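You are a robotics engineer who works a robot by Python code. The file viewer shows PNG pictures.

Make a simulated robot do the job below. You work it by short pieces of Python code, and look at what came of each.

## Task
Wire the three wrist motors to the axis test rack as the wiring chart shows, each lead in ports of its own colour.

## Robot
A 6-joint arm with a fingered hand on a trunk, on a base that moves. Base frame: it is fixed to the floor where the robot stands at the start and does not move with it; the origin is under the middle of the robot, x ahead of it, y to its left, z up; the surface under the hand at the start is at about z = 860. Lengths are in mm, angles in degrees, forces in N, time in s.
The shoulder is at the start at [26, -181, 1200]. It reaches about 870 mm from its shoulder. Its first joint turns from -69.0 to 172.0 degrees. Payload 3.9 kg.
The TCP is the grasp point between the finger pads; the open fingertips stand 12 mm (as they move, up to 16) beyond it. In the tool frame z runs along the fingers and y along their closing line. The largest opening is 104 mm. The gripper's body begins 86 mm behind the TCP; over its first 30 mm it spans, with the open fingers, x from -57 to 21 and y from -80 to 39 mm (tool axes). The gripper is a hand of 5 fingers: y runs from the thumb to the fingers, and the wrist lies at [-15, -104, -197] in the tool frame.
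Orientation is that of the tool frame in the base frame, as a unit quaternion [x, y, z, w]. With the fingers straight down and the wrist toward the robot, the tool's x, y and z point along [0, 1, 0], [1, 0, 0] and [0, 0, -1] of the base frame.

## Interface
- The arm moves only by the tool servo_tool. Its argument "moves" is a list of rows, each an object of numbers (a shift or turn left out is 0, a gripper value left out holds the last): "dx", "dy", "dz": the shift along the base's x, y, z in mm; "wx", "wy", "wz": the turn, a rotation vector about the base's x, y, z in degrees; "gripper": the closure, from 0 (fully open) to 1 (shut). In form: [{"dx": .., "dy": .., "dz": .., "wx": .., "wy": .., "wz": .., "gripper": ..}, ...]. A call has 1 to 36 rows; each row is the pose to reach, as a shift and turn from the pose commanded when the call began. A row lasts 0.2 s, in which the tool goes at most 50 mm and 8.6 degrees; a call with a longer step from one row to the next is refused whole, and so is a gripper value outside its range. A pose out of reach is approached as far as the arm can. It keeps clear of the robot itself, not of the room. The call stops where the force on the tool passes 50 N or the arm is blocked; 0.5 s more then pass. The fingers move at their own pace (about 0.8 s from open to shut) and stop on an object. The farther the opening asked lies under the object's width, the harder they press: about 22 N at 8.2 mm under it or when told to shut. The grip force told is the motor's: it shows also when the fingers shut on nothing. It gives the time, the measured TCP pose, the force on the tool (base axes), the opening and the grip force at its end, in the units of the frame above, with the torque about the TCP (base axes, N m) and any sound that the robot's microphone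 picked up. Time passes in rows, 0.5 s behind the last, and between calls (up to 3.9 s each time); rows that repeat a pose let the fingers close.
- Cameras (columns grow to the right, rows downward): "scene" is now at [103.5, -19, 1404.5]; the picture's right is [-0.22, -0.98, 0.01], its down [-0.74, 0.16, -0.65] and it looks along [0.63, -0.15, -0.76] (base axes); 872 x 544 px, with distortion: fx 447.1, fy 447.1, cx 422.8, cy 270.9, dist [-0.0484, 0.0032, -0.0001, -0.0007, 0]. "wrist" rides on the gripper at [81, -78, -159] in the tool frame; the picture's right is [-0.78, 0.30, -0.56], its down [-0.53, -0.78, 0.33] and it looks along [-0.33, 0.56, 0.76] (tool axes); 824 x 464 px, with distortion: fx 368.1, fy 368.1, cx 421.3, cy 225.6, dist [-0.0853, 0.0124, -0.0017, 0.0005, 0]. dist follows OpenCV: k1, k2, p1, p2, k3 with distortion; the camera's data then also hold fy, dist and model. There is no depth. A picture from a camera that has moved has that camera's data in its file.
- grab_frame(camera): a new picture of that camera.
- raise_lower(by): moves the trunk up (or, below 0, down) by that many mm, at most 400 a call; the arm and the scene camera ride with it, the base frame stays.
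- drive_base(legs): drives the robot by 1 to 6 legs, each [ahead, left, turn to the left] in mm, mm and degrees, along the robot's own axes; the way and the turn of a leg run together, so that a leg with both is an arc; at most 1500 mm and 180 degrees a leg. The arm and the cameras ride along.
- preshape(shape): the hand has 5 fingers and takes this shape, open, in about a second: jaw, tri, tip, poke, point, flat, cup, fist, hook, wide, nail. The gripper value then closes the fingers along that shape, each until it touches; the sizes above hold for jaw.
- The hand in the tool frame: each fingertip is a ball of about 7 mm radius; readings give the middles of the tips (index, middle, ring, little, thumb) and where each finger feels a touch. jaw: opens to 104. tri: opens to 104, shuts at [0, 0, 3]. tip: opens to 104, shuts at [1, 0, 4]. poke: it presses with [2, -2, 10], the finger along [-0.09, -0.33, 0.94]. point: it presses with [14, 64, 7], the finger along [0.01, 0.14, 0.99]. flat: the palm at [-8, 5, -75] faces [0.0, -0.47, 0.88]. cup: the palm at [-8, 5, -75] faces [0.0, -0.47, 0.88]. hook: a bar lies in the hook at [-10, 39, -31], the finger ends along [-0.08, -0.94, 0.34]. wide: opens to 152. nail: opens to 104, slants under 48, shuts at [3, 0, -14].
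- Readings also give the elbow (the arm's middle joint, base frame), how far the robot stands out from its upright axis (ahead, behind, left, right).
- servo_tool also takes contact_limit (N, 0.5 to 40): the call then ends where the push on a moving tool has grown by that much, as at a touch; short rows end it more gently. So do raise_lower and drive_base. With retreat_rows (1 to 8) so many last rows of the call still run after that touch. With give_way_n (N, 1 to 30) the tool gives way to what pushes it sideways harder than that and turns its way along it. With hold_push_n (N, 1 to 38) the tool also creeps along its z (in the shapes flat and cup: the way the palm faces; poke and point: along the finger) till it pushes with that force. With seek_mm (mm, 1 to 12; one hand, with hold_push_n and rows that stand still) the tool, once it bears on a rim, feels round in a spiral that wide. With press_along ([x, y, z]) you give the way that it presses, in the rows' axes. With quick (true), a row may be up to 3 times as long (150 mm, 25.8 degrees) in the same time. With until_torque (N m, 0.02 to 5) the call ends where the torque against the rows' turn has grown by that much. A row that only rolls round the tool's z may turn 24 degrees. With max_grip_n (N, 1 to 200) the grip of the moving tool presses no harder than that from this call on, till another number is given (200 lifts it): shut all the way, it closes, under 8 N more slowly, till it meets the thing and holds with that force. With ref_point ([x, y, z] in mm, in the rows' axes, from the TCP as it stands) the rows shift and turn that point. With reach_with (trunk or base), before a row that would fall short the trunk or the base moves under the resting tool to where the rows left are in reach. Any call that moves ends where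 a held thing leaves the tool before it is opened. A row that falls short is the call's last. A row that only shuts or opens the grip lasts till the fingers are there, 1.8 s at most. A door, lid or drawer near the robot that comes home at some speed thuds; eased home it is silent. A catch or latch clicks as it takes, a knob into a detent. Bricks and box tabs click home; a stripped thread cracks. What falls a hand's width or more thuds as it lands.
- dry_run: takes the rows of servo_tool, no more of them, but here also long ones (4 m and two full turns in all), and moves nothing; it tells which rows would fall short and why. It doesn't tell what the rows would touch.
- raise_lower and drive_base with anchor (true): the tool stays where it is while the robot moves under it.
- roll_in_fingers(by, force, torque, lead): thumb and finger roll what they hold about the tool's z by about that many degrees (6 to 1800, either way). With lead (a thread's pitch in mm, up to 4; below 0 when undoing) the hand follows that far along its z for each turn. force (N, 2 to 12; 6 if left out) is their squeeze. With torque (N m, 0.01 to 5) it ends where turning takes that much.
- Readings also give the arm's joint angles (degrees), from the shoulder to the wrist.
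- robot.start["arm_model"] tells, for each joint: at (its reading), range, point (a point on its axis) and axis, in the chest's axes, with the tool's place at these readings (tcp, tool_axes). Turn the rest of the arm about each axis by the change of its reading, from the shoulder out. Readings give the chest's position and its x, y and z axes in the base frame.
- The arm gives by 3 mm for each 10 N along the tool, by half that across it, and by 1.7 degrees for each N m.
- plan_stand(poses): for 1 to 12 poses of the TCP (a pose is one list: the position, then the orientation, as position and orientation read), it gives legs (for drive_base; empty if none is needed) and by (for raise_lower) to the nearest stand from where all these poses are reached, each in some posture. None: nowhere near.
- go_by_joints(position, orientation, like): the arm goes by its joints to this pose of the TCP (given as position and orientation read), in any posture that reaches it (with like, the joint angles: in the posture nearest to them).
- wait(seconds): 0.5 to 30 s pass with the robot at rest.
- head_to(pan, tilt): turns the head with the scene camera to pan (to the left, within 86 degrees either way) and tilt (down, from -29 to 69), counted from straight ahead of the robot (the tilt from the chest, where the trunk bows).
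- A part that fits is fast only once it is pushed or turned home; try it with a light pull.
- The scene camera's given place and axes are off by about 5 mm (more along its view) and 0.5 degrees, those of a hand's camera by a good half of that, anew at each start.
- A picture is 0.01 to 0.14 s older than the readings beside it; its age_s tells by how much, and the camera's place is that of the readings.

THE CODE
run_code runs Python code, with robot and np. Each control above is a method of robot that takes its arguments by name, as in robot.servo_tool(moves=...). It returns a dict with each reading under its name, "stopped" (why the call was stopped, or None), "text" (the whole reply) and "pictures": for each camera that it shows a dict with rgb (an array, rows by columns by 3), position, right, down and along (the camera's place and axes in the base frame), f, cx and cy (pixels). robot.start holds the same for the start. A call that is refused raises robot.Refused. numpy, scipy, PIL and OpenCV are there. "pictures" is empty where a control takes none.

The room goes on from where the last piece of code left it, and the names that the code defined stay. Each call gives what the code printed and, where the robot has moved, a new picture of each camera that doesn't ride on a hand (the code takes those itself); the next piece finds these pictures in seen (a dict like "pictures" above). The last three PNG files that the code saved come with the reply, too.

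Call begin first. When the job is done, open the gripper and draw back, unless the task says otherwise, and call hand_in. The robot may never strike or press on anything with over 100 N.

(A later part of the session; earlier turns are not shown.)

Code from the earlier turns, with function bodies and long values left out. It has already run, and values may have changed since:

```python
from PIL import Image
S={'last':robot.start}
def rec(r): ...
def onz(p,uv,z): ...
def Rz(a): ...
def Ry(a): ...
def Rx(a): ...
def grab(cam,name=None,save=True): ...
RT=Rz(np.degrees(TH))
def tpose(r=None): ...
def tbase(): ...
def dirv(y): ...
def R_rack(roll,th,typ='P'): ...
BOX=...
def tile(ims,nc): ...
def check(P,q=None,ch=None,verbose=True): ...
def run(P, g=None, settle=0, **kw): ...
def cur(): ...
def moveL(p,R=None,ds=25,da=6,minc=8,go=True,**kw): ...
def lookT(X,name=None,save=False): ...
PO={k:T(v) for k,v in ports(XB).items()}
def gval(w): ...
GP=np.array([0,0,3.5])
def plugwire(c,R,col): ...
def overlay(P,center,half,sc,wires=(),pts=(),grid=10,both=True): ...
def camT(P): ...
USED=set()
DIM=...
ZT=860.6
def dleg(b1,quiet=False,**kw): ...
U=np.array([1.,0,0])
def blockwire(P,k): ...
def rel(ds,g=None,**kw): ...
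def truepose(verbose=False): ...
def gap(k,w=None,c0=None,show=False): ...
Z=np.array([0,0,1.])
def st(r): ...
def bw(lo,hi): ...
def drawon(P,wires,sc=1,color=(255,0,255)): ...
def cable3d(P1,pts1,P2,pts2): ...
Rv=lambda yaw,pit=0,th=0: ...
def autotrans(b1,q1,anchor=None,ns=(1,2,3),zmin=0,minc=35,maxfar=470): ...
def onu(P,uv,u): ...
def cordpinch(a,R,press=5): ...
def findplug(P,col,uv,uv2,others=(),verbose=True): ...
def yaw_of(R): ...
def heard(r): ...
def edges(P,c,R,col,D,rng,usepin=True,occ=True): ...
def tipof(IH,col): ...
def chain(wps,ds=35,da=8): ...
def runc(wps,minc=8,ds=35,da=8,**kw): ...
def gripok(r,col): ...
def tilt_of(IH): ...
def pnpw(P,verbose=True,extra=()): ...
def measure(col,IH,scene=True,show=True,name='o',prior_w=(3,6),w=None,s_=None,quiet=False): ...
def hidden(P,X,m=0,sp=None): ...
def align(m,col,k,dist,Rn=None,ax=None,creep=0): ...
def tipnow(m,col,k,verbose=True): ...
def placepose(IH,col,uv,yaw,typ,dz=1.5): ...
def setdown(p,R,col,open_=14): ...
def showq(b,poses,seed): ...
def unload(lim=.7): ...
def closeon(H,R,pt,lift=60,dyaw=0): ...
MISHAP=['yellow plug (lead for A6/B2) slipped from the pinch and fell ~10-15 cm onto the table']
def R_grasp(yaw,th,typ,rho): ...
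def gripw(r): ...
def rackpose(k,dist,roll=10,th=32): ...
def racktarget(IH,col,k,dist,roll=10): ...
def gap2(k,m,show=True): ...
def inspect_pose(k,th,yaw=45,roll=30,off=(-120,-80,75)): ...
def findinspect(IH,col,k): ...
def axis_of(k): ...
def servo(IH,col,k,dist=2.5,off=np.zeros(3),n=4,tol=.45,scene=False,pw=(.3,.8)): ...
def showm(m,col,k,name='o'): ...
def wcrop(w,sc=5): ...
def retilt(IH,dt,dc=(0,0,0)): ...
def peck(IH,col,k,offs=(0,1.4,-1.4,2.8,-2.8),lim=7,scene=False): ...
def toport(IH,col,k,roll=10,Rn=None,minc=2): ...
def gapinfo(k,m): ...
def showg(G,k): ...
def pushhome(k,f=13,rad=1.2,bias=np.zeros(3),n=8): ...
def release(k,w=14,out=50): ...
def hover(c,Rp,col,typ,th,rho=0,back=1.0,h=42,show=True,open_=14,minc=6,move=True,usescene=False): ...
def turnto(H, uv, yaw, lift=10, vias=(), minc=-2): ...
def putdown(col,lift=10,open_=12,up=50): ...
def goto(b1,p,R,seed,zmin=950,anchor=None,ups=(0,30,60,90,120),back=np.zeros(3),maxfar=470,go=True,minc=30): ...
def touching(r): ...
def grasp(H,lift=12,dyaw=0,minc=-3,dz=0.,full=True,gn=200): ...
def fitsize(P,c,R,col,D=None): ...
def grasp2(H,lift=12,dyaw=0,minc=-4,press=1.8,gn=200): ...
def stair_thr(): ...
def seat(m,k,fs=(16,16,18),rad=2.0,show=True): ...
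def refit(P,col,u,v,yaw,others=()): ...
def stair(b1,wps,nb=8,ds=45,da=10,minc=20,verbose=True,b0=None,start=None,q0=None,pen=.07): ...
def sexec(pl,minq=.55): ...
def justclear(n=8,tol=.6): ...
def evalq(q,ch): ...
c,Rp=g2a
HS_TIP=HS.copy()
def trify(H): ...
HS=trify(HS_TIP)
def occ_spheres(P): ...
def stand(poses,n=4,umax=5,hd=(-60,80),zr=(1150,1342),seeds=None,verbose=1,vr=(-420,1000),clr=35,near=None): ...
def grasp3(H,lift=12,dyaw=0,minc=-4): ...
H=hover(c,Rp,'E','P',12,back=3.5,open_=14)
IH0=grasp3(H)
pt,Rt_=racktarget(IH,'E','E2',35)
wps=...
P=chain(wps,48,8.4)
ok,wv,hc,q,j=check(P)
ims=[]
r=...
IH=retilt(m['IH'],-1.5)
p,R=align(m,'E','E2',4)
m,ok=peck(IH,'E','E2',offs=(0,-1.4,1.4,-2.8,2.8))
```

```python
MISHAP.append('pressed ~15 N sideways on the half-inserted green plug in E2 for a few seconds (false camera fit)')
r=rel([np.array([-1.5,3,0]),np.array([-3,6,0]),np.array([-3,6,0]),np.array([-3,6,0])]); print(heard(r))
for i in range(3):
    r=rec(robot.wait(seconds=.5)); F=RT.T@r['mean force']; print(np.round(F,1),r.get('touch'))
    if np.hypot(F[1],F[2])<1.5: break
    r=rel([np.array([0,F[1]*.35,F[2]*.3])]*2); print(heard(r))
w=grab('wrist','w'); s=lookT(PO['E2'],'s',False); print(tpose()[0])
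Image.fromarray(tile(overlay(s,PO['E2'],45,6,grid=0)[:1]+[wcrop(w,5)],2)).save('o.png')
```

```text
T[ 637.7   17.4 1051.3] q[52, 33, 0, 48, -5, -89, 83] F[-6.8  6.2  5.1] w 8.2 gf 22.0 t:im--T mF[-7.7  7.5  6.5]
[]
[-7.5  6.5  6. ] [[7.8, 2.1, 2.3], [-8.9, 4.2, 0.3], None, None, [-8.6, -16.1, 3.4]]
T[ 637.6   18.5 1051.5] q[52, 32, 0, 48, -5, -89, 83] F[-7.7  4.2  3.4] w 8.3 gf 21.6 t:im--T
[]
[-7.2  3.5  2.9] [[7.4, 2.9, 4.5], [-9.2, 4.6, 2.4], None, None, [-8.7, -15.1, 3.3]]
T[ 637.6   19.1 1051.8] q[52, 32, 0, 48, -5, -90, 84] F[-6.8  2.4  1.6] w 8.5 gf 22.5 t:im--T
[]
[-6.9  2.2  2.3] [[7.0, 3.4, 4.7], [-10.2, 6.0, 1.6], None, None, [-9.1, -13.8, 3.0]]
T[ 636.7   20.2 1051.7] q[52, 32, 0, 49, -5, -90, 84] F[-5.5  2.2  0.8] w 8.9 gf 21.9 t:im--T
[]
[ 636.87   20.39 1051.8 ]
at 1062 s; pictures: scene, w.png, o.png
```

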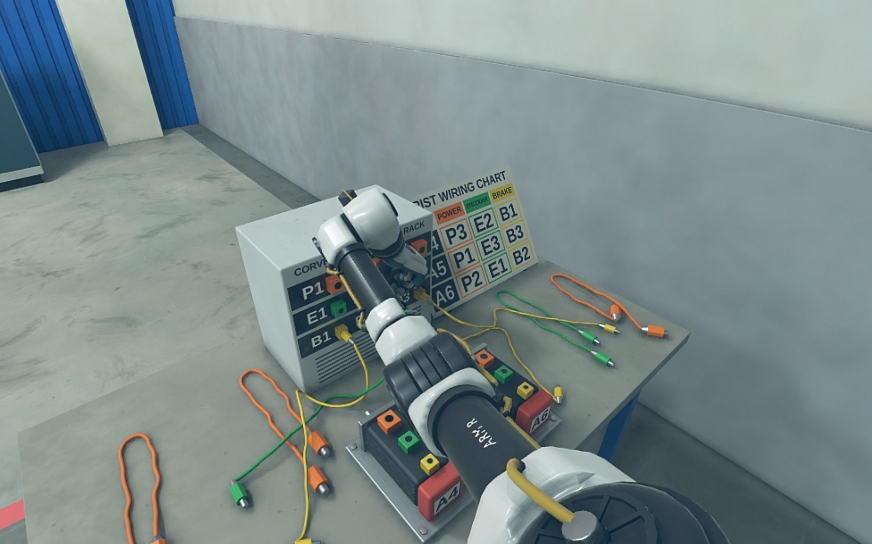

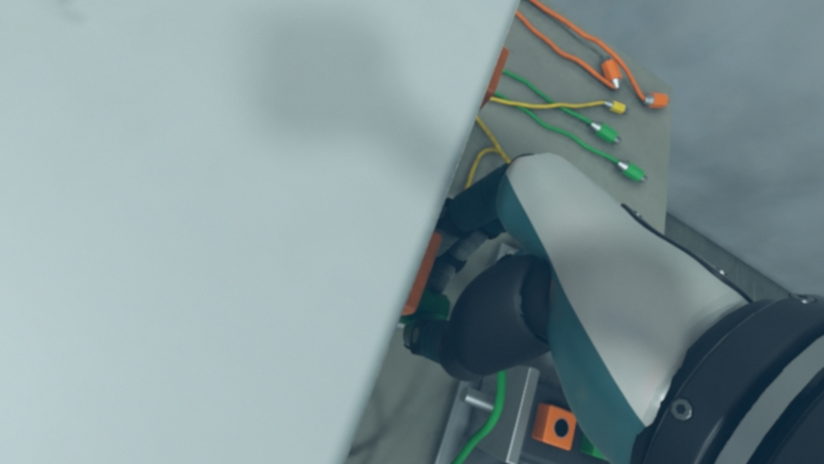

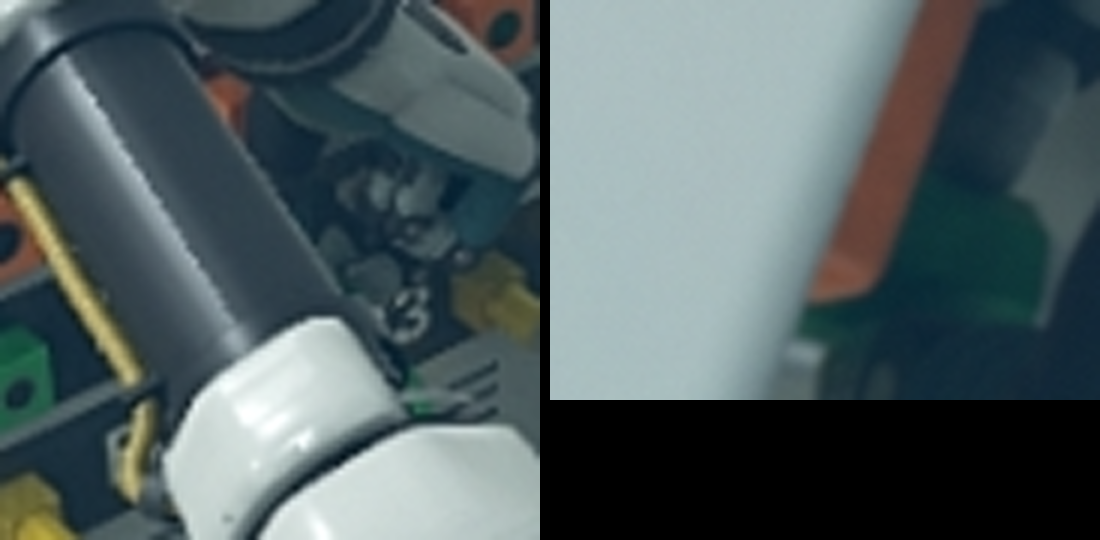

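```python
def feel(tag=''):
    r=rec(robot.wait(seconds=.5)); F=RT.T@r['mean force']; t=r['fingertips']; print('  ',tag,'TCP',np.round(tpose()[0],1),'F',np.round(F,1),'tips',t[0],t[1],t[4],'touch',[x for x in r.get('touch',[]) if x]); return F
feel()
r=rel([np.array([-1.5,1.5,0]),np.array([-3,3,-.5]),np.array([-3,3,-.5])]); feel()
r=rel([np.array([-1,1,0]),np.array([-2,2,-.5]),np.array([-2,2,-.5])]); feel()
w=grab('wrist','w',False); Image.fromarray(wcrop(w,6)).save('o.png')
```

```text
TCP [ 636.7   20.4 1051.7] F [-5.7  1.1  2. ] tips [8.2, 7.9, 3.2] [-10.1, 9.8, 1.3] [-10.2, -19.5, 2.9] touch [[7.0, 2.3, 3.9], [-10.2, 6.2, 2.1], [-8.9, -13.6, 3.6]]
T[ 636.5   21.2 1050.7] q[50, 32, 0, 51, -5, -91, 84] F[-0.8 -2.6  1.3] w 9.3 gf 22.0 t:im--T
    TCP [ 637.6   21.6 1052. ] F [-0.8 -2.6  1.3] tips [6.9, 8.9, 3.0] [-9.9, 10.6, 1.9] [-8.8, -17.2, 3.1] touch [[5.8, 4.7, 4.0], [-10.1, 5.9, 2.1], [-8.6, -13.5, 3.2]]
T[ 635.5   23.1 1050.7] q[50, 32, 0, 52, -5, -92, 84] F[ 1.3 -6.   1. ] w 10.1 gf 22.1 t:im--T
    TCP [ 635.5   23.2 1050.8] F [ 1.3 -5.7  1.7] tips [8.9, 9.2, 3.1] [-9.9, 10.6, 1.9] [-8.6, -18.2, 3.0] touch [[9.4, 5.1, 4.0], [-9.7, 7.0, 1.6], [-8.3, -13.2, 2.8]]
at 1066 s; pictures: scene, o.png
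```

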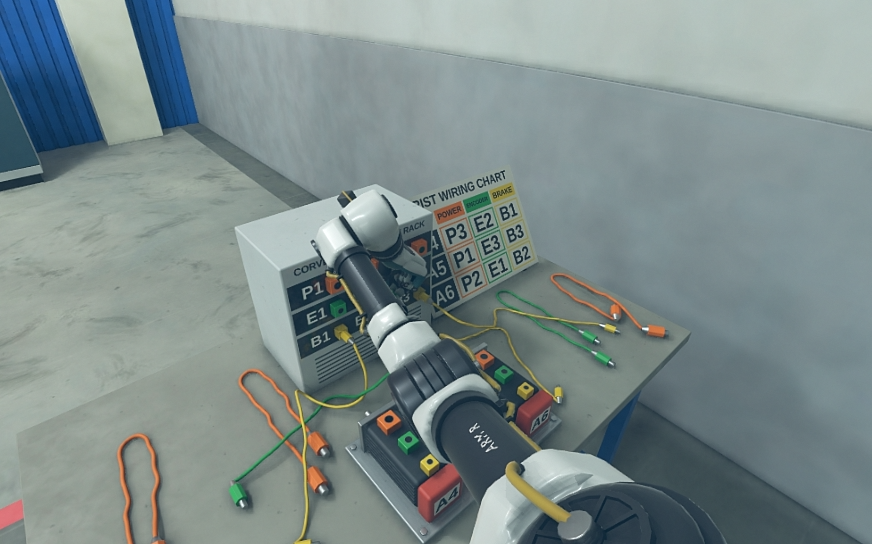

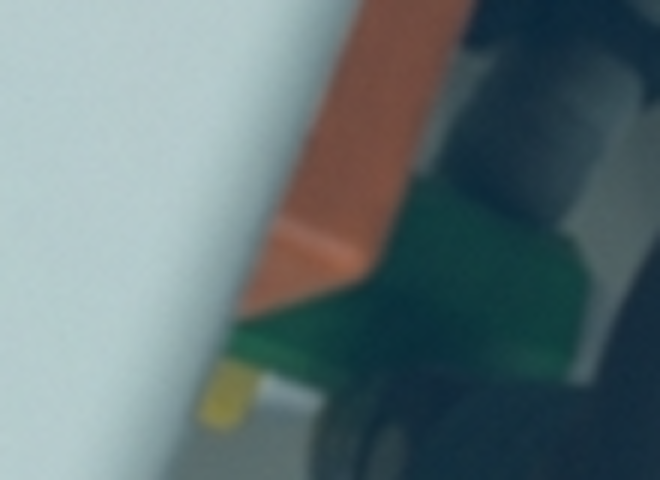

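```python
r=rel([np.array([1.0,-2.2,.4])]*2); feel()
r=rel([Z*0]*3,g=gval(36)); print(heard(r))
r=rel([np.array([-1,0,5]),np.array([-6,0,15]),np.array([-18,0,25]),np.array([-45,0,40])],contact_limit=6); print(heard(r))
moveL(np.array([585,28,1080.]),R_rack(10,32),settle=1)
g,cg,Rg,wg=gap('E2'); print(g,Rg[:,0],cg-PO['E2'])
Image.fromarray(tile(overlay(wg,PO['E2']-U*15,70,5,plugwire(cg,Rg,'E'),grid=0),2)).save('o.png')
```

```text
T[ 634.3   22.7 1052.2] q[50, 32, 0, 52, -5, -91, 84] F[ 0.4 -3.6  0.6] w 10.1 gf 22.0 t:im--T
    TCP [ 634.4   22.6 1052.2] F [-0.4 -2.9  1.6] tips [8.9, 9.2, 3.1] [-9.9, 10.6, 1.9] [-9.2, -18.4, 3.2] touch [[8.1, 4.0, 3.6], [-9.8, 7.5, 2.2], [-8.4, -13.0, 3.2]]
T[ 635.1   25.4 1049.3] q[50, 32, 0, 52, -5, -91, 84] F[ 0.2  0.4 -0.1] w 34.8 gf 0.0 mF[-0.3 -0.8  0.4]
[]
T[ 589.9   24.5 1089.7] q[41, 38, 0, 73, 3, -104, 86] F[ 0.1  0.4 -0.5] w 34.8 gf 0.1
[]
check ok True {'m': 13.1, 'cl': 102.38, 'sc': 277.02, 'sv': 0.24} hand (47.0, 'rackports', 0) jump 7 qend [ 17.  49.   0.  94.  15. -89. 112.]
T[ 586.9   26.1 1079.8] q[17, 49, 0, 94, 15, -90, 113] F[-0.3 -0.   0. ] w 34.8 gf 0.1
6.190372669521253 [1.   0.02 0.02] [-21.19  -0.23   0.78]
at 1072 s; pictures: scene, o.png
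```

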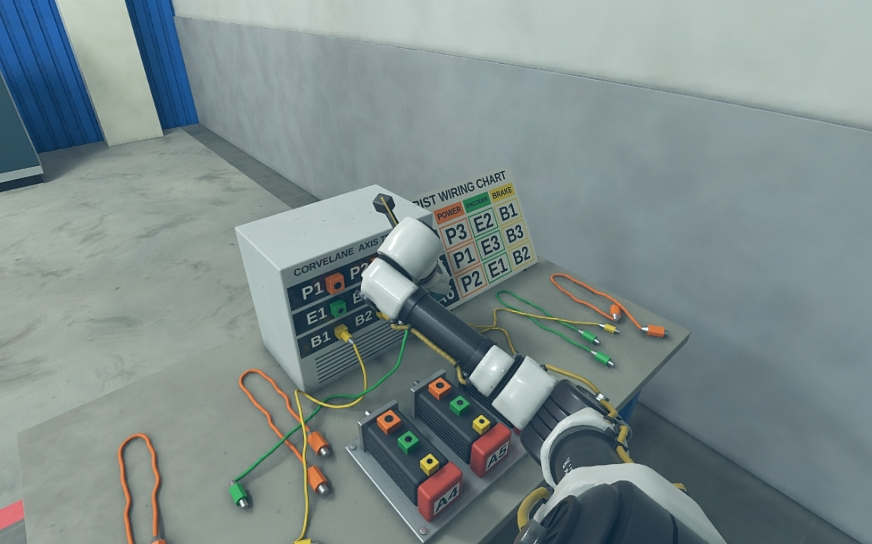

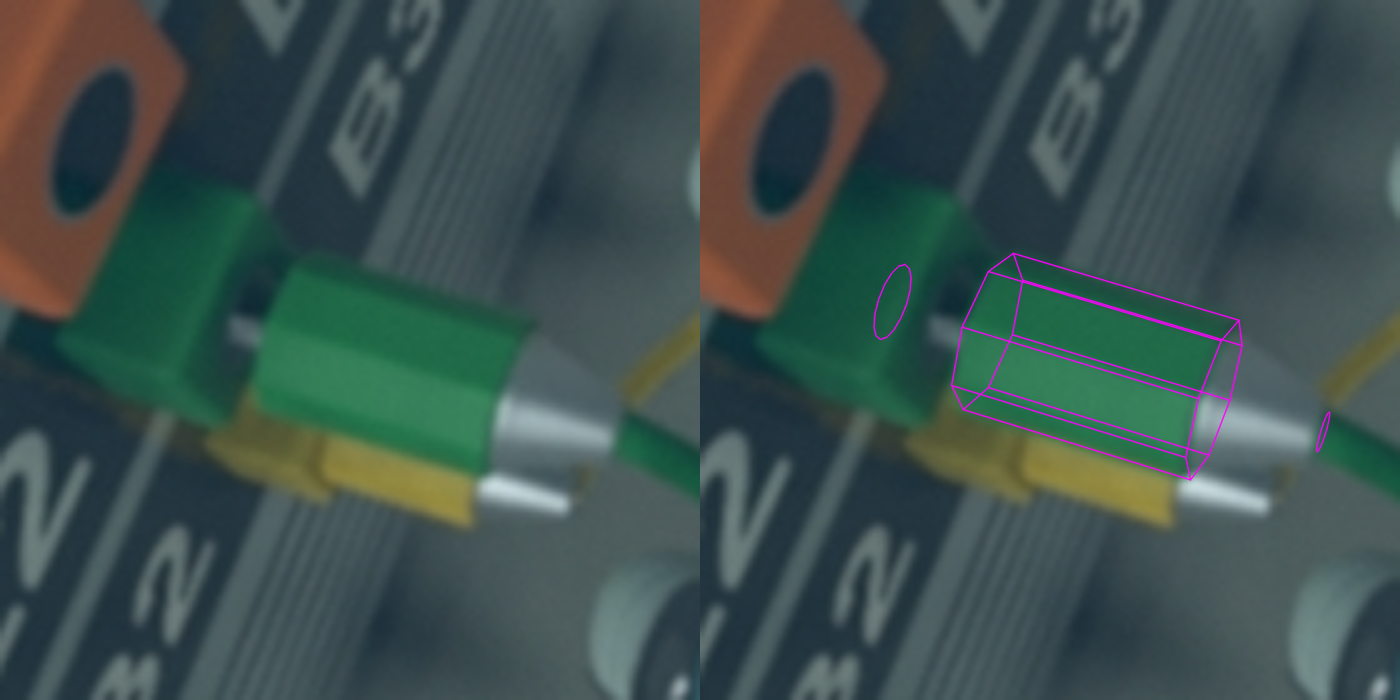

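```python
def shape(s,w):
    global HS
    if S['last']['shape']!=s: rec(robot.preshape(shape=s))
    HS=HS_TIP.copy() if s=='tip' else trify(HS_TIP); rel([Z*0]*2,g=gval(w),max_grip_n=200)
def seat(m,k,fs=(16,17,19),rad=2.0,show=True):
    a=axis_of(k); sn=False
    def corr_(G): return -G[1]*min(1,2.5/max(np.linalg.norm(G[1]),1e-6)) if S['fit'][0][0]>=25 and np.linalg.norm(G[1])<5 else np.zeros(3)
    for i in range(4):
        G=gapinfo(k,m); cv=corr_(G)
        if G[0]<6.5: break
        st=min(4,G[0]-4.5); r=rel([a*st*t+cv*min(1,2*t)*.9 for t in (.25,.5,.75,1,1)],contact_limit=11); sn|=any('snap' in h for h in heard(r))
    for f in fs:
        if sn: break
        r=pushhome(k,f,rad,cv*.7); sn|=any('snap' in h for h in heard(r)); G=gapinfo(k,m); cv=corr_(G); F=RT.T@r['force']
        if G[0]<.8 or gripw(r) is None or np.linalg.norm(F-a*(F@a))>9: break
    if show: showg(G,k)
    print('  SEAT',k,'snap',sn,'gap %.1f'%G[0]); return sn,G
def regrip(k,g0,R,back=6):
    col=k[0]; a=axis_of(k); L=DIM[col]['L']; c=PO[k]-a*(g0+L/2); tgt=c-a*back-R@GP; d=-R[:,2]
    moveL(tgt+d*28,R,ds=20,settle=1,minc=0)
    p,Rt,w=truepose(); off=p-cur()[0]
    r=run(chain([(tgt-off*.8,R)],8,8),settle=1,contact_limit=3); assert not r['stopped']
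    p,Rt,w=truepose(); e=tgt-p; print('  regrip err',np.round(-e,1))
    if np.linalg.norm(e)>1: rel([e*.8]*2)
    r=rel([Z*0]*3,g=1.0,max_grip_n=200); p,Rt,w=truepose()
    R0=np.eye(3) if len(k)==2 else Ry(90)
    return dict(IH=(Rt.T@(c-p),Rt.T@R0))
shape('tip',33)
m=regrip('E2',6.2,R_rack(10,32),back=6)
sn,G=seat(m,'E2')
```

```text
T[ 586.8   25.8 1079.8] q[17, 49, 0, 94, 15, -90, 113] F[-0.6 -0.6 -0.3] w 30.1 gf 0.0 mF[0.1 0.  0.1]
check ok True {'m': 26.87, 'cl': 99.32, 'sc': 275.88, 'sv': 0.27} hand (33.8, 'rackports', 0) jump 5 qend [ 24.  43.   0.  85.  10. -87. 107.]
T[ 607.5   22.4 1073.7] q[24, 44, 0, 86, 10, -87, 107] F[ 0.4  0.1 -0.4] w 30.0 gf 0.1
T[ 623.3   29.1 1050. ] q[26, 40, 0, 80, 6, -84, 106] F[0.3 0.3 0.2] w 30.0 gf 0.1
  regrip err [0.  1.3 0.7]
T[ 623.4   26.7 1050.3] q[26, 40, 0, 80, 6, -83, 106] F[0.4 0.4 0.3] w 30.0 gf 0.0
T[ 623.4   26.7 1050.3] q[26, 40, 0, 80, 6, -83, 106] F[ 0.7  0.3 -0.1] w 13.9 gf 22.2 t:i---T mF[-0.4  0.3  0. ]
  gap 6.0 axis [ 1.    0.04 -0.01] body off [ 0.  -0.9  0.1] in hand [5.8 0.8 6.4] [65]
T[ 626.9   26.5 1048.2] q[28, 39, 0, 77, 5, -83, 104] F[-14.5   0.9   0.1] w 14.5 gf 21.8 t:i---T
   []
  gap 4.8 axis [1.   0.08 0.01] body off [ 0.  -0.9 -0.2] in hand [ 2.9 -0.1  6.2] [72]
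T[ 632.    29.5 1049.2] q[30, 38, 0, 76, 4, -82, 104] F[-16.6   5.    1.3] w 14.6 gf 22.2 t:i---T
  heard: snap
   ['heard: snap']
  gap 0.4 axis [ 1.    0.02 -0.02] body off [ 0.  -0.3  0.7] in hand [4.  0.4 5.8] [42]
  SEAT E2 snap True gap 0.4
at 1086 s; pictures: scene, o.png
```

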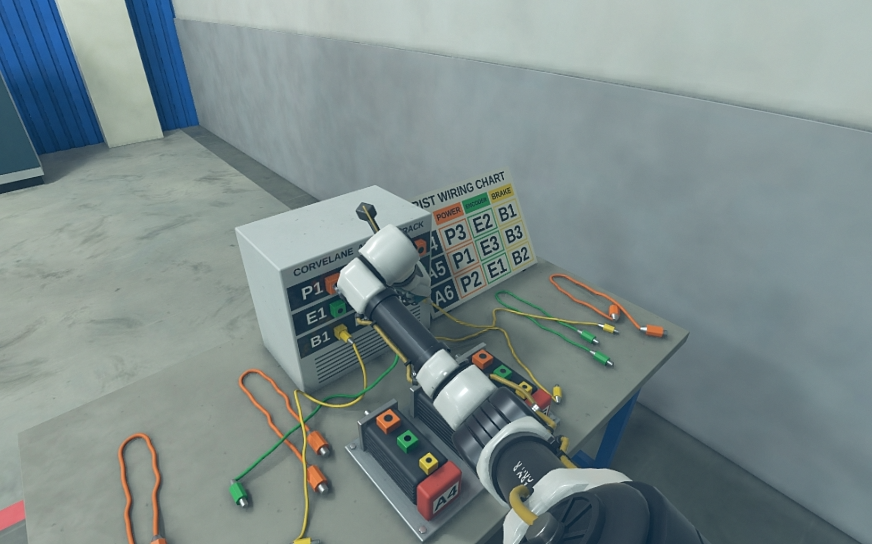

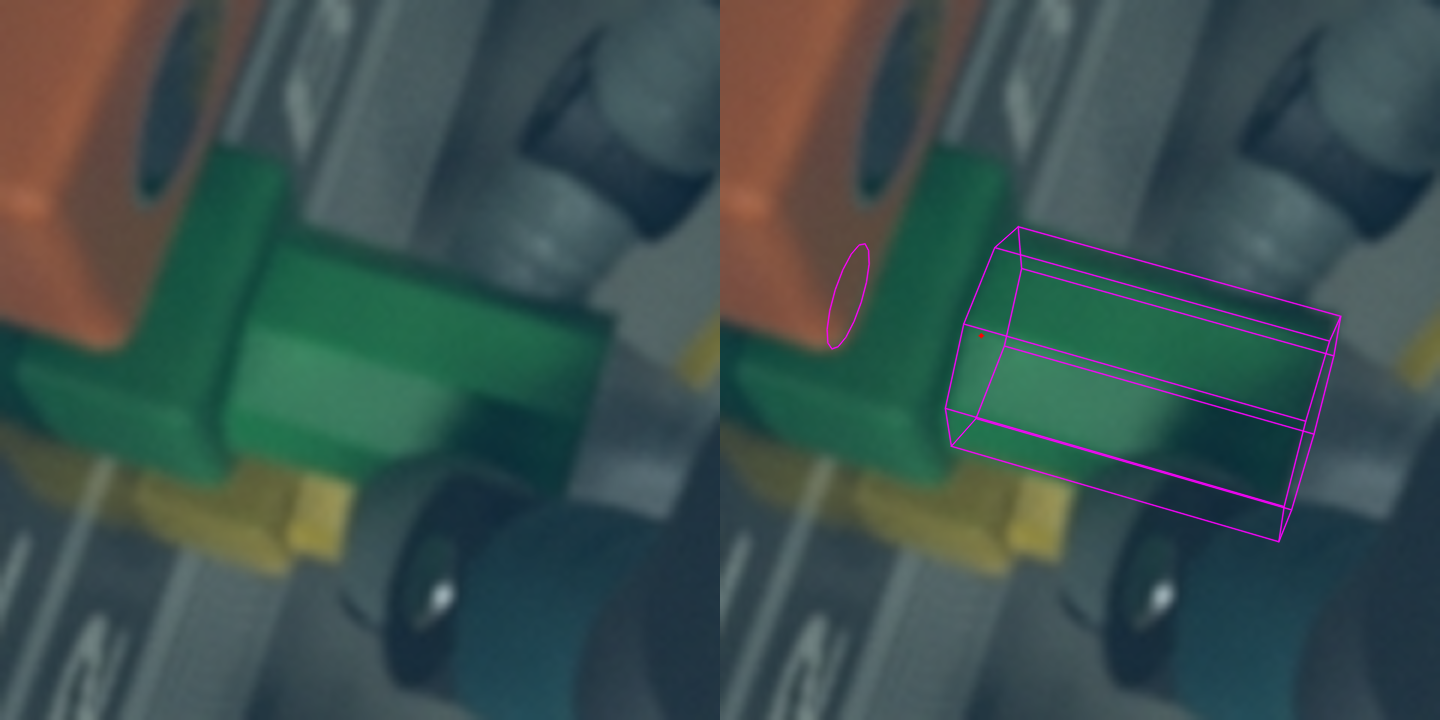

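```python
def release(k,w=14,out=50):
    col=k[0]; a=axis_of(k)
    for i in range(2):
        r=rec(robot.wait(seconds=.5)); F=RT.T@np.array(r['mean force'])
        if np.linalg.norm(F)<4: break
        rel([F*.28]*2)
    r=rel([Z*0]*2,g=gval(DIM[col]['W']+w))
    d=-cur()[1][:,2]
    r=rel([d*5-a*1,d*15-a*4,d*30-a*12,d*out-a*30],contact_limit=6); print('  ',heard(r))
    USED.add(k); L=DIM[col]['L']+DIM[col]['lc']+8; h=DIM[col]['W']/2+1; p=PO[k]
    BOX[k+'plug']=([p[0]-L,p[1]-h,p[2]-h],[p[0],p[1]+h,p[2]+h]) if len(k)==2 else ([p[0]-h,p[1]-h,p[2]],[p[0]+h,p[1]+h,p[2]+L])
release('E2'); LEAD={'B3':'y3','B2':'y2','B1':'y1','E2':'g2'}
s=lookT(np.array([450,400,870]),'s',False)
g1a=refit(s,'E',395,427,277); g1b=refit(s,'E',365,362,277)
sl=lookT(np.array([-100,1100,0]),'sl',True)
c,Rp=g1a; R=R_grasp(yaw_of(Rp),12,'P',0)
bS,qs,_=stand([(c+Z*4,R),(c+Z*60,R)],zr=tbase()[3],hd=(-70,20),seeds=[[43,6,0,34,-37,-92,150]],vr=(500,1100),n=3)
ps=[rackpose('E1',35,10,12),rackpose('E1',-13,10,12)]; bE,qE,_=stand(ps,zr=tbase()[3],seeds=[[36,10,0,76,-18,-83,98]],n=2,near=bS)
```

```text
T[ 629.9   29.  1050.8] q[29, 38, 0, 77, 4, -83, 104] F[-10.4   2.9   2.6] w 14.6 gf 21.9 t:i---T
T[ 629.8   28.8 1048.9] q[28, 39, 0, 78, 5, -83, 104] F[-3.4 -0.5 -0.4] w 14.6 gf 22.3 t:i---T
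T[ 632.4   30.1 1050.7] q[28, 38, 0, 78, 4, -83, 104] F[-0.3 -0.8 -0.1] w 33.1 gf 0.0 mF[-1.  -0.4  0.1]
T[ 577.3   23.  1090.8] q[14, 53, 0, 97, 19, -90, 115] F[-0.4  0.2  0. ] w 33.1 gf 0.1
   []
  fit E [395.4 427.6 869.9] axis [ 0.15 -0.99 -0.  ] yaw 278.8 n [57] mad 0.10 sd [0.25 0.18 0.4  0.61 0.9 ]
  fit E [364.7 362.5 870. ] axis [ 0.15 -0.99  0.  ] yaw 278.5 n [58] mad 0.09 sd [0.24 0.2  0.4  0.62 0.86]
  cost 11.9 base [   5. 1026.    7. 1338.]
       [40, 35, 0, 26, -2, -99, 152] m 16 cl 98 sc 286 sv 0.08 det -0.5
       [34, 38, 0, 45, 3, -113, 151] m 2 cl 154 sc 293 sv 0.16 det -0.7
  cost 2.6 base [ -37.  542.    8. 1339.]
       [46, 22, 0, 63, -11, -98, 86] m 17 cl 82 sc 263 sv 0.31 det -1.3
       [59, 19, 0, 40, -16, -86, 86] m 29 cl 36 sc 289 sv 0.20 det -1.1
at 1097 s; pictures: scene, sl.png
```

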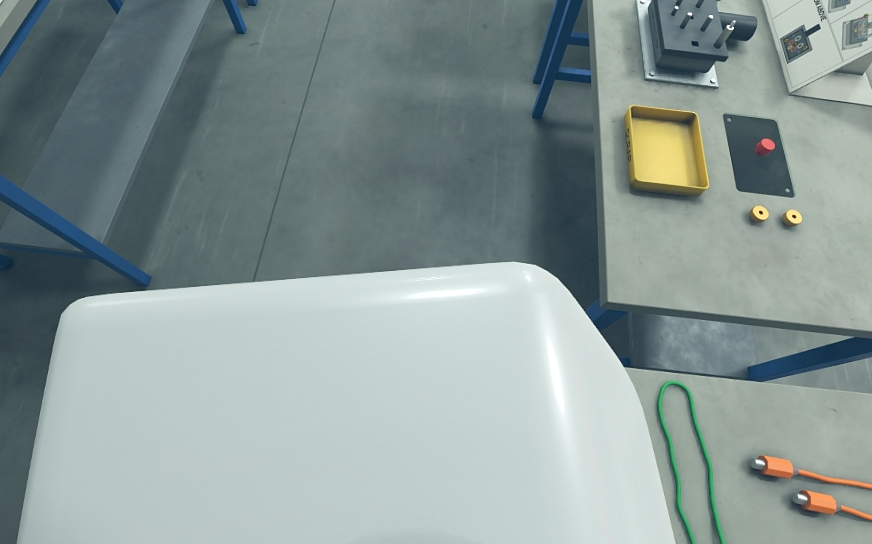

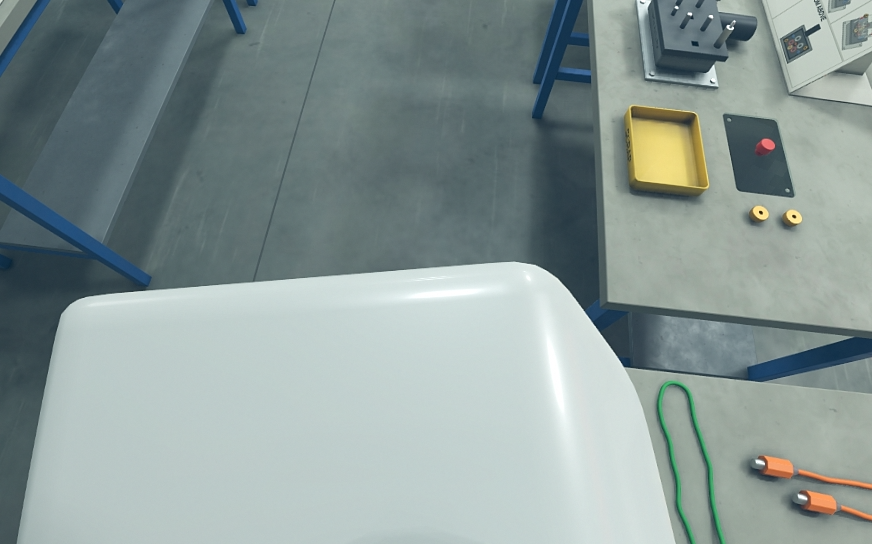

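```python
Pt=camT(sl); print(np.round([onz(Pt,uv,0) for uv in [(148,285),(241,33),(537,118)]]))
for dy in (15,25):
    R=R_grasp(yaw_of(Rp)+dy,12,'P',0)
    bS,qs,_=stand([(c+Z*4,R),(c+Z*45,R)],zr=tbase()[3],hd=(-70,20),seeds=[[43,6,0,34,-37,-92,150]],vr=(500,1100),n=2)
```

```text
[[-1090.   988.     0.]
 [-1106.  2288.     0.]
 [  316.  1937.     0.]]
  cost 4.5 base [   5. 1026.   -1. 1339.]
       [40, 26, 0, 32, -14, -95, 139] m 20 cl 98 sc 255 sv 0.13 det -0.8
       [38, 28, 0, 44, -12, -104, 137] m 11 cl 139 sc 259 sv 0.20 det -1.0
  cost 2.0 base [   5. 1027.   -6. 1338.]
       [40, 21, 0, 35, -20, -91, 130] m 24 cl 98 sc 238 sv 0.17 det -1.0
       [38, 22, 0, 46, -19, -99, 127] m 16 cl 139 sc 241 sv 0.23 det -1.2
at 1097 s; pictures: none, as the robot has not moved
```

```python
shape('tri',38)
R=R_grasp(yaw_of(Rp)+22,12,'P',0)
pl=stair([-90,680,8],[(np.array([530,250,1080.]),Rv(0,0,20))]); sexec(pl)
pl=stair([-70,950,0],[(np.array([450,400,1000.]),Rv(-25,0,12))]); sexec(pl)
pl=stair([-10,1030,-5],[(np.array([400,430,935.]),R)]); sexec(pl)
H=hover(c,Rz(yaw_of(Rp)+22),'E','P',12,back=0,open_=19,show=False)
H=hover(c,Rp,'E','P',12,back=3,move=False)
```

```text
T[ 577.3   22.6 1091. ] q[14, 53, 0, 97, 19, -90, 115] F[ 0.7  0.4 -0.1] w 33.9 gf 0.1 mF[0.3 0.2 0. ]
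  stair quality 0.98 hand 31 [('a', 2), ('b', [-90.0, 680.0, 8.0]), ('a', 4)] qend [ 39.  23.   0.  75. -18. -95.  88.]
T[ 559.1   99.3 1087.4] q[20, 37, 0, 103, 1, -104, 107] F[0.1 0.7 0.4] w 34.3 gf 0.1
T[ 527.5  249.9 1079.3] q[39, 22, 0, 76, -19, -96, 88] F[-0.8 -0.6  0.4] w 34.3 gf 0.0
  stair quality 1.00 hand 120 [('a', 1), ('b', [-75.0, 883.0, 2.0]), ('a', 2), ('b', [-70.0, 950.0, 0.0]), ('a', 2)] qend [ 42.  23.   0.  55. -22. -95. 101.]
T[ 513.1  279.1 1065.3] q[38, 18, 0, 78, -24, -101, 92] F[-0.7  0.1 -0.7] w 34.3 gf 0.0
T[ 481.5  339.8 1031.4] q[41, 25, 0, 62, -19, -92, 94] F[-0.5 -0.2  0.6] w 34.3 gf 0.1
T[448.5 398.3 999. ] q[41, 23, 0, 57, -22, -96, 101] F[ 0.6  0.5 -0.1] w 34.3 gf 0.0
  stair quality 1.00 hand 62 [('b', [-10.0, 1030.0, -5.0]), ('a', 4)] qend [  44.   23.    0.   40.  -20. -100.  129.]
T[399.4 429.  936.1] q[43, 23, 0, 42, -20, -101, 129] F[0.3 0.9 0.2] w 34.3 gf 0.0
check ok True {'m': 17.66, 'cl': 139.31, 'sc': 262.76, 'sv': 0.08} hand (42.5, 'table', 45) jump 12 qend [ 53.  21.   0.  20. -24. -89. 133.]
T[416.8 427.9 915.1] q[52, 21, 0, 23, -23, -91, 132] F[-0.9 -0.  -0.2] w 34.3 gf 0.1 mF[ 0.2 -0.2 -0.5]
  fit E [395.8 427.7 869.9] axis [ 0.15 -0.99  0.01] yaw 278.5 n [153] mad 0.18 sd [0.05 0.08 0.03 0.58 0.32]
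  cam-cmd [ 1.3 -0.3 -1.2] shift [ 0.4  0.1 -0. ]
  fit E [395.  426.9 869.9] axis [ 0.14 -0.99  0.01] yaw 278.1 n [157] mad 0.17 sd [0.06 0.07 0.03 0.55 0.3 ]
  cam-cmd [ 1.  -0.4 -0. ] shift [-0.4 -0.7 -0. ]
at 1127 s; pictures: scene, o.png
```

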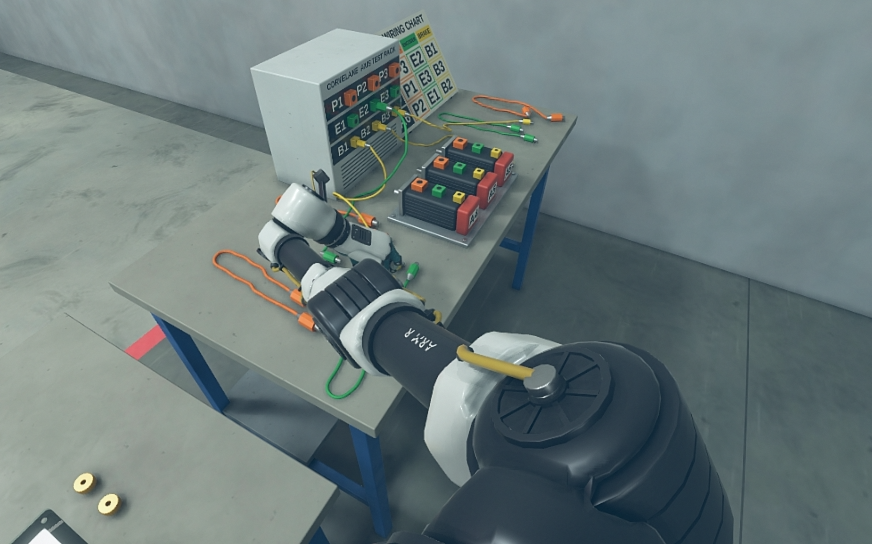

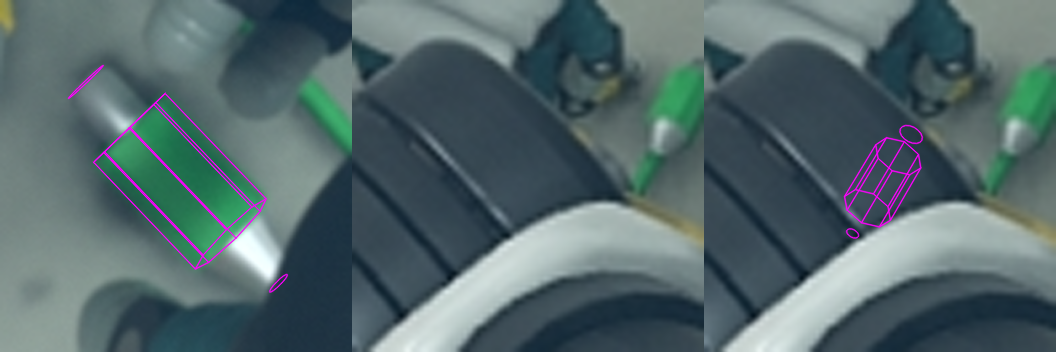

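```python
H['off']=H['off']-np.array([1.5,0,0])
IH0=grasp3(H,dyaw=22); print(H['ok'])
m=measure('E',IH0,scene=False,prior_w=(.5,30))
```

```text
check ok True {'m': 20.74, 'cl': 104.44, 'sc': 253.41, 'sv': 0.1} hand (7.6, 'table', 45) jump 5 qend [ 47.  21.   0.  24. -21. -89. 135.]
T[394.6 430.3 880.2] q[46, 21, 0, 27, -21, -90, 134] F[-0.5  1.1 -0.7] w 34.3 gf 0.0
T[394.7 430.  873.8] q[47, 21, 0, 23, -22, -88, 135] F[-0.2  0.7  1.4] w 36.0 gf 0.1
  STOPPED: stopped in row 7: the force on the tool changed by as much as was asked; the commanded pos t:-m---
    [None, [-12.9, 25.0, 11.9], None, None, None]
  justclear: gave up at 875.4 873.791 False
T[395.8 431.3 875.1] q[46, 21, 0, 24, -21, -88, 135] F[-0.7 -0.4  0.3] w 11.4 gf 22.2 t:im--T mF[-0.   0.   0.2]
T[396.3 428.9 887.3] q[45, 22, 0, 30, -20, -92, 133] F[-1.1  0.3 -0.5] w 10.9 gf 21.6 t:im--T mF[-0.3  0.2 -0.3]
  IH [ 2.5 -0.3  5.2] touch widths [21.5 20.2 21.6 20.1] [[9.6, 9.5, 4.0], [-7.3, 8.0, 4.3], None, None, [0.2, -10.6, 2.9]]
True
  pnp holes 0 edges 0 [0. 0. 0.] sd [1. 1. 1.]
  in hand c [ 2.4 -1.   5.8] tilt 12.5 skew 8.1 | tip [408.3 400.  881.3] axis [ 0.38 -0.93 -0.01] | true-cmd [-1.  -0.4 -0.4] [94]
at 1143 s; pictures: scene, o.png
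```

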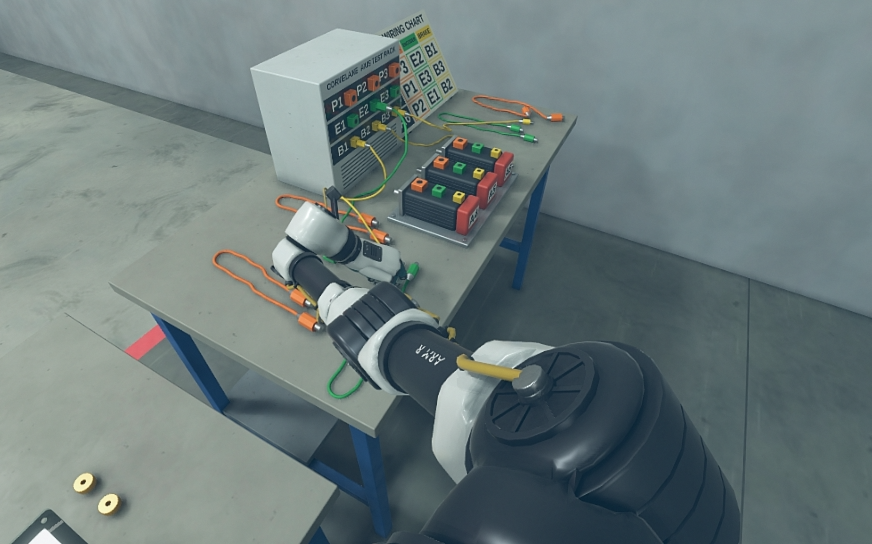

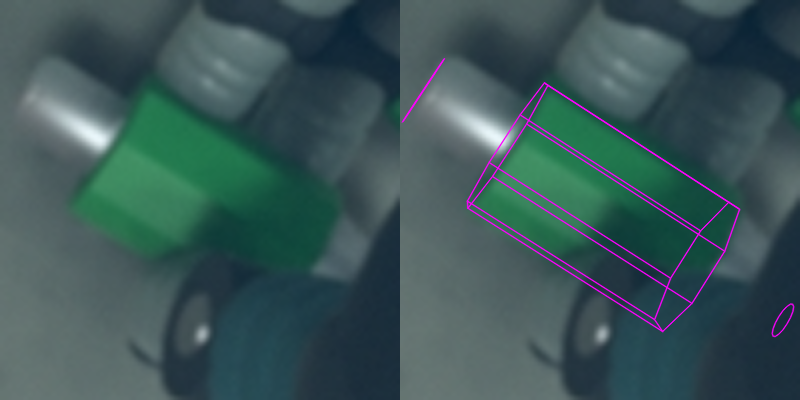

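```python
IH=m['IH']; pt,Rt_=racktarget(IH,'E','E1',35)
pl=stair([-80,920,0],[(np.array([420,410,950.]),Rv(-35,0,12))]); sexec(pl)
pl=stair([-85,680,6],[(np.array([480,330,1000.]),Rv(-5,0,12))]); sexec(pl)
pl=stair([-35,545,8],[(np.array([545,220,1055.]),Rv(5,0,12)),(pt,Rt_)],minc=8); sexec(pl)
m=measure('E',IH,scene=False,prior_w=(.3,30)); print(S['last']['touch'])
```

```text
stair quality 1.00 hand 35 [('a', 1), ('b', [-80.0, 920.0, 0.0]), ('a', 2)] qend [ 38.  18.   0.  54. -24. -99. 114.]
T[402.7 424.3 907.9] q[40, 23, 0, 41, -20, -94, 124] F[-0.7  0.3  0.3] w 10.2 gf 21.7 t:im--T
T[420.9 408.3 949.4] q[38, 17, 0, 55, -25, -99, 114] F[-0.3 -0.1 -0.6] w 10.3 gf 22.1 t:im--T
  stair quality 1.00 hand 90 [('a', 4), ('b', [-85.0, 680.0, 6.0])] qend [  32.    9.    0.   77.  -31. -101.   92.]
T[479.4 330.1 999.2] q[46, 26, 0, 47, -17, -77, 83] F[-0.6  0.7 -0.2] w 11.5 gf 22.4 t:im--T
  stair quality 1.00 hand 42 [('a', 5), ('b', [-35.0, 545.0, 8.0]), ('a', 2)] qend [ 41.  25.   0.  71.  -5. -96.  80.]
T[ 559.6  190.5 1055.9] q[52, 24, 0, 50, -14, -83, 77] F[ 0.7  0.4 -0.7] w 10.4 gf 22.2 t:im--T
T[ 585.2  124.6 1051.4] q[41, 25, 0, 72, -5, -97, 80] F[-0.4  0.2 -0.3] w 10.2 gf 21.7 t:im--T
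  pnp holes 1 edges 135 [-0.8  1.   0.4] sd [0.21 0.13 0.17]
  in hand c [ 3.2 -1.4  6.2] tilt 9.3 skew 4.6 | tip [ 616.2  130.7 1047.2] axis [1.   0.06 0.07] | true-cmd [-2.3  0.2 -0.7] [94]
[[9.8, 8.8, 3.1], [-9.1, 7.6, 4.2], None, None, [0.1, -10.4, 2.8]]
at 1163 s; pictures: scene, o.png
```

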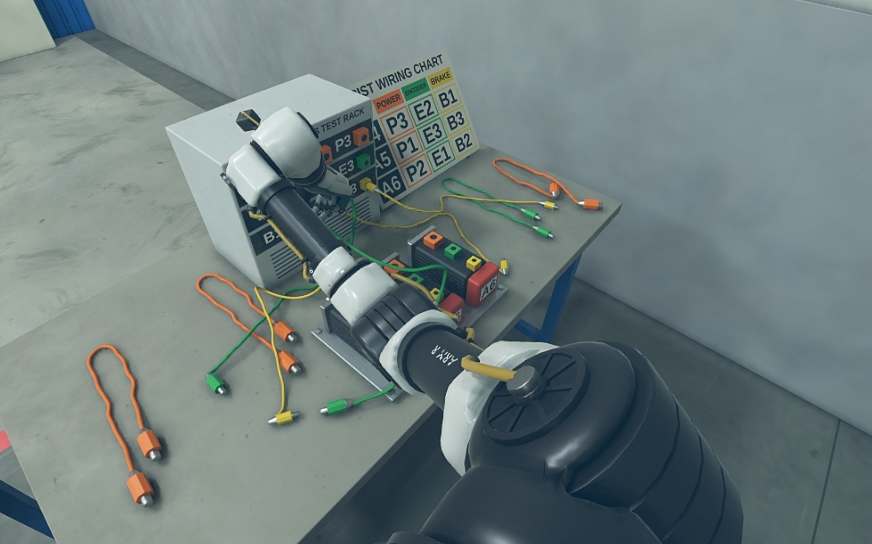

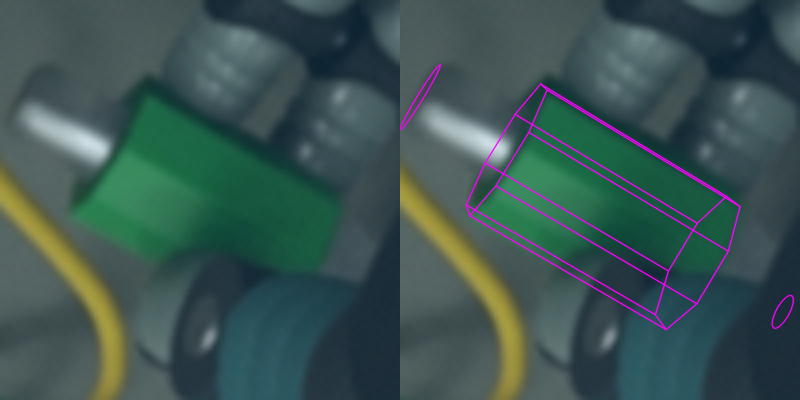

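```python
def latF(a):
    r=rec(robot.wait(seconds=.5)); F=RT.T@r['mean force']; return F-a*(F@a),-(F@a)
def pushfeel(k,m,fs=(10,16),rad=1.3):
    a=axis_of(k); sn=False
    for f in fs:
        l,ax=latF(a); b=np.clip(l*.3,-1.5,1.5)
        r=pushhome(k,f,rad,b); sn|=any('snap' in h for h in heard(r)); p,R=tpose()
        print('  depth by hand %.1f'%((p+R@tipof(m['IH'],k[0])-PO[k])@a),'thumb',r['fingertips'][4])
        if sn or gripw(r) is None or r['fingertips'][4][0]<-4.5: break
    return sn
IH=retilt(m['IH'],-1.0)
m=measure('E',IH,scene=False,prior_w=(.15,.3),show=False)
p,R=align(m,'E','E1',12,Rn=Rx(9)@m['Rt'] if (Rx(9)@m['Rt'])[1,2]<m['Rt'][1,2] else Rx(-9)@m['Rt']); moveL(p,R,ds=12,settle=1,minc=2)
m=measure('E',IH,scene=False,prior_w=(.15,.3),show=False)
p,R=align(m,'E','E1',3.5); moveL(p,R,ds=12,settle=1,minc=2)
m,ok=peck(IH,'E','E1',offs=(0,-1.4,1.4,-2.8,2.8))
showm(m,'E','E1')
if ok: sn=pushfeel('E1',m)
```

```text
pnp holes 0 edges 142 [-0.1  1.3  0.3] sd [0.18 0.15 0.17]
  in hand c [ 3.3 -1.1  6. ] tilt 8.5 skew 9.9 | tip [ 616.3  126.9 1046.8] axis [ 1.   -0.04  0.06] | true-cmd [-2.2 -0.7 -1.2] [97]
check ok True {'m': 20.98, 'cl': 62.45, 'sc': 259.49, 'sv': 0.3} hand (20.0, 'rackports', 3) jump 6 qend [ 49.  19.   0.  57. -20. -90.  75.]
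T[ 610.9  124.8 1052.7] q[48, 19, 0, 59, -20, -91, 75] F[-0.1 -0.4 -0.5] w 9.8 gf 21.6 t:im--T
  pnp holes 0 edges 91 [-0.4  0.6  1.5] sd [0.21 0.17 0.18]
  in hand c [ 2.8 -1.9  6.2] tilt 10.8 skew -1.0 | tip [ 639.7  134.3 1044.7] axis [ 0.98  0.19 -0.04] | true-cmd [-2.1 -0.8 -1.3] [78]
check ok True {'m': 24.85, 'cl': 48.71, 'sc': 268.47, 'sv': 0.25} hand (16.6, 'rackports', 0) jump 6 qend [ 54.  17.   0.  48. -25. -90.  87.]
T[ 619.   125.6 1052.6] q[53, 17, 0, 50, -25, -91, 87] F[-1.4  0.2 -0.6] w 10.5 gf 22.5 t:im--T
  in hand c [ 2.7 -1.8  6.1] tilt 9.9 skew -0.4 | tip [ 650.1  127.7 1045.8] axis [ 1.   -0.01  0.01] | true-cmd [-1.1 -1.  -2. ] [75]
   err [-0.1 -0.7 -0.3]
T[ 619.   126.2 1052. ] q[53, 17, 0, 50, -25, -91, 86] F[-1.  -0.9 -0.9] w 10.5 gf 21.6 t:im--T
  in hand c [ 2.9 -1.7  6.2] tilt 9.5 skew -0.7 | tip [ 650.2  128.1 1046.7] axis [ 1.   -0.01  0.02] | true-cmd [-1.1 -1.3 -1.5] [85]
   err [ 0.  -0.3  0.6]
T[ 619.   126.2 1052.1] q[53, 17, 0, 50, -25, -91, 86] F[ 0.4  0.1 -0.4] w 10.5 gf 21.6 t:im--T
  in hand c [ 2.7 -1.7  6.1] tilt 10.1 skew -0.6 | tip [ 650.1  128.1 1046.5] axis [ 1.   -0.01  0.01] | true-cmd [-1.1 -1.5 -1. ] [71]
   err [-0.1 -0.4  0.4]
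T[ 619.1  126.6 1051.7] q[53, 17, 0, 50, -25, -91, 87] F[-0.3 -0.7  0. ] w 10.5 gf 21.9 t:im--T
  in hand c [ 2.8 -1.2  5.9] tilt 10.2 skew -1.3 | tip [ 650.2  128.3 1046.3] axis [1.   0.   0.01] | true-cmd [-1.  -1.4 -1.1] [75]
   err [ 0.  -0.2  0.2]
T[ 626.2  126.2 1051.1] q[56, 17, 0, 44, -26, -89, 87] F[-6.2 -2.1 -2.1] w 10.1 gf 21.6 t:im--T
  tip-port [ 5.3 -1.3 -0.6]
  PECK 0 depth 5.3 []
T[ 626.9  126.  1050.8] q[56, 17, 0, 43, -26, -88, 88] F[-10.3  -1.4  -1.5] w 9.2 gf 21.7 t:im--T
   []
  depth by hand 6.1 thumb [0.0, -15.9, 2.6]
T[ 628.   125.1 1051.4] q[57, 17, 0, 41, -26, -87, 88] F[-15.    0.8   0.2] w 9.0 gf 21.8 t:im--T
   []
  depth by hand 7.2 thumb [-0.2, -16.3, 3.1]
at 1176 s; pictures: scene, o.png
```

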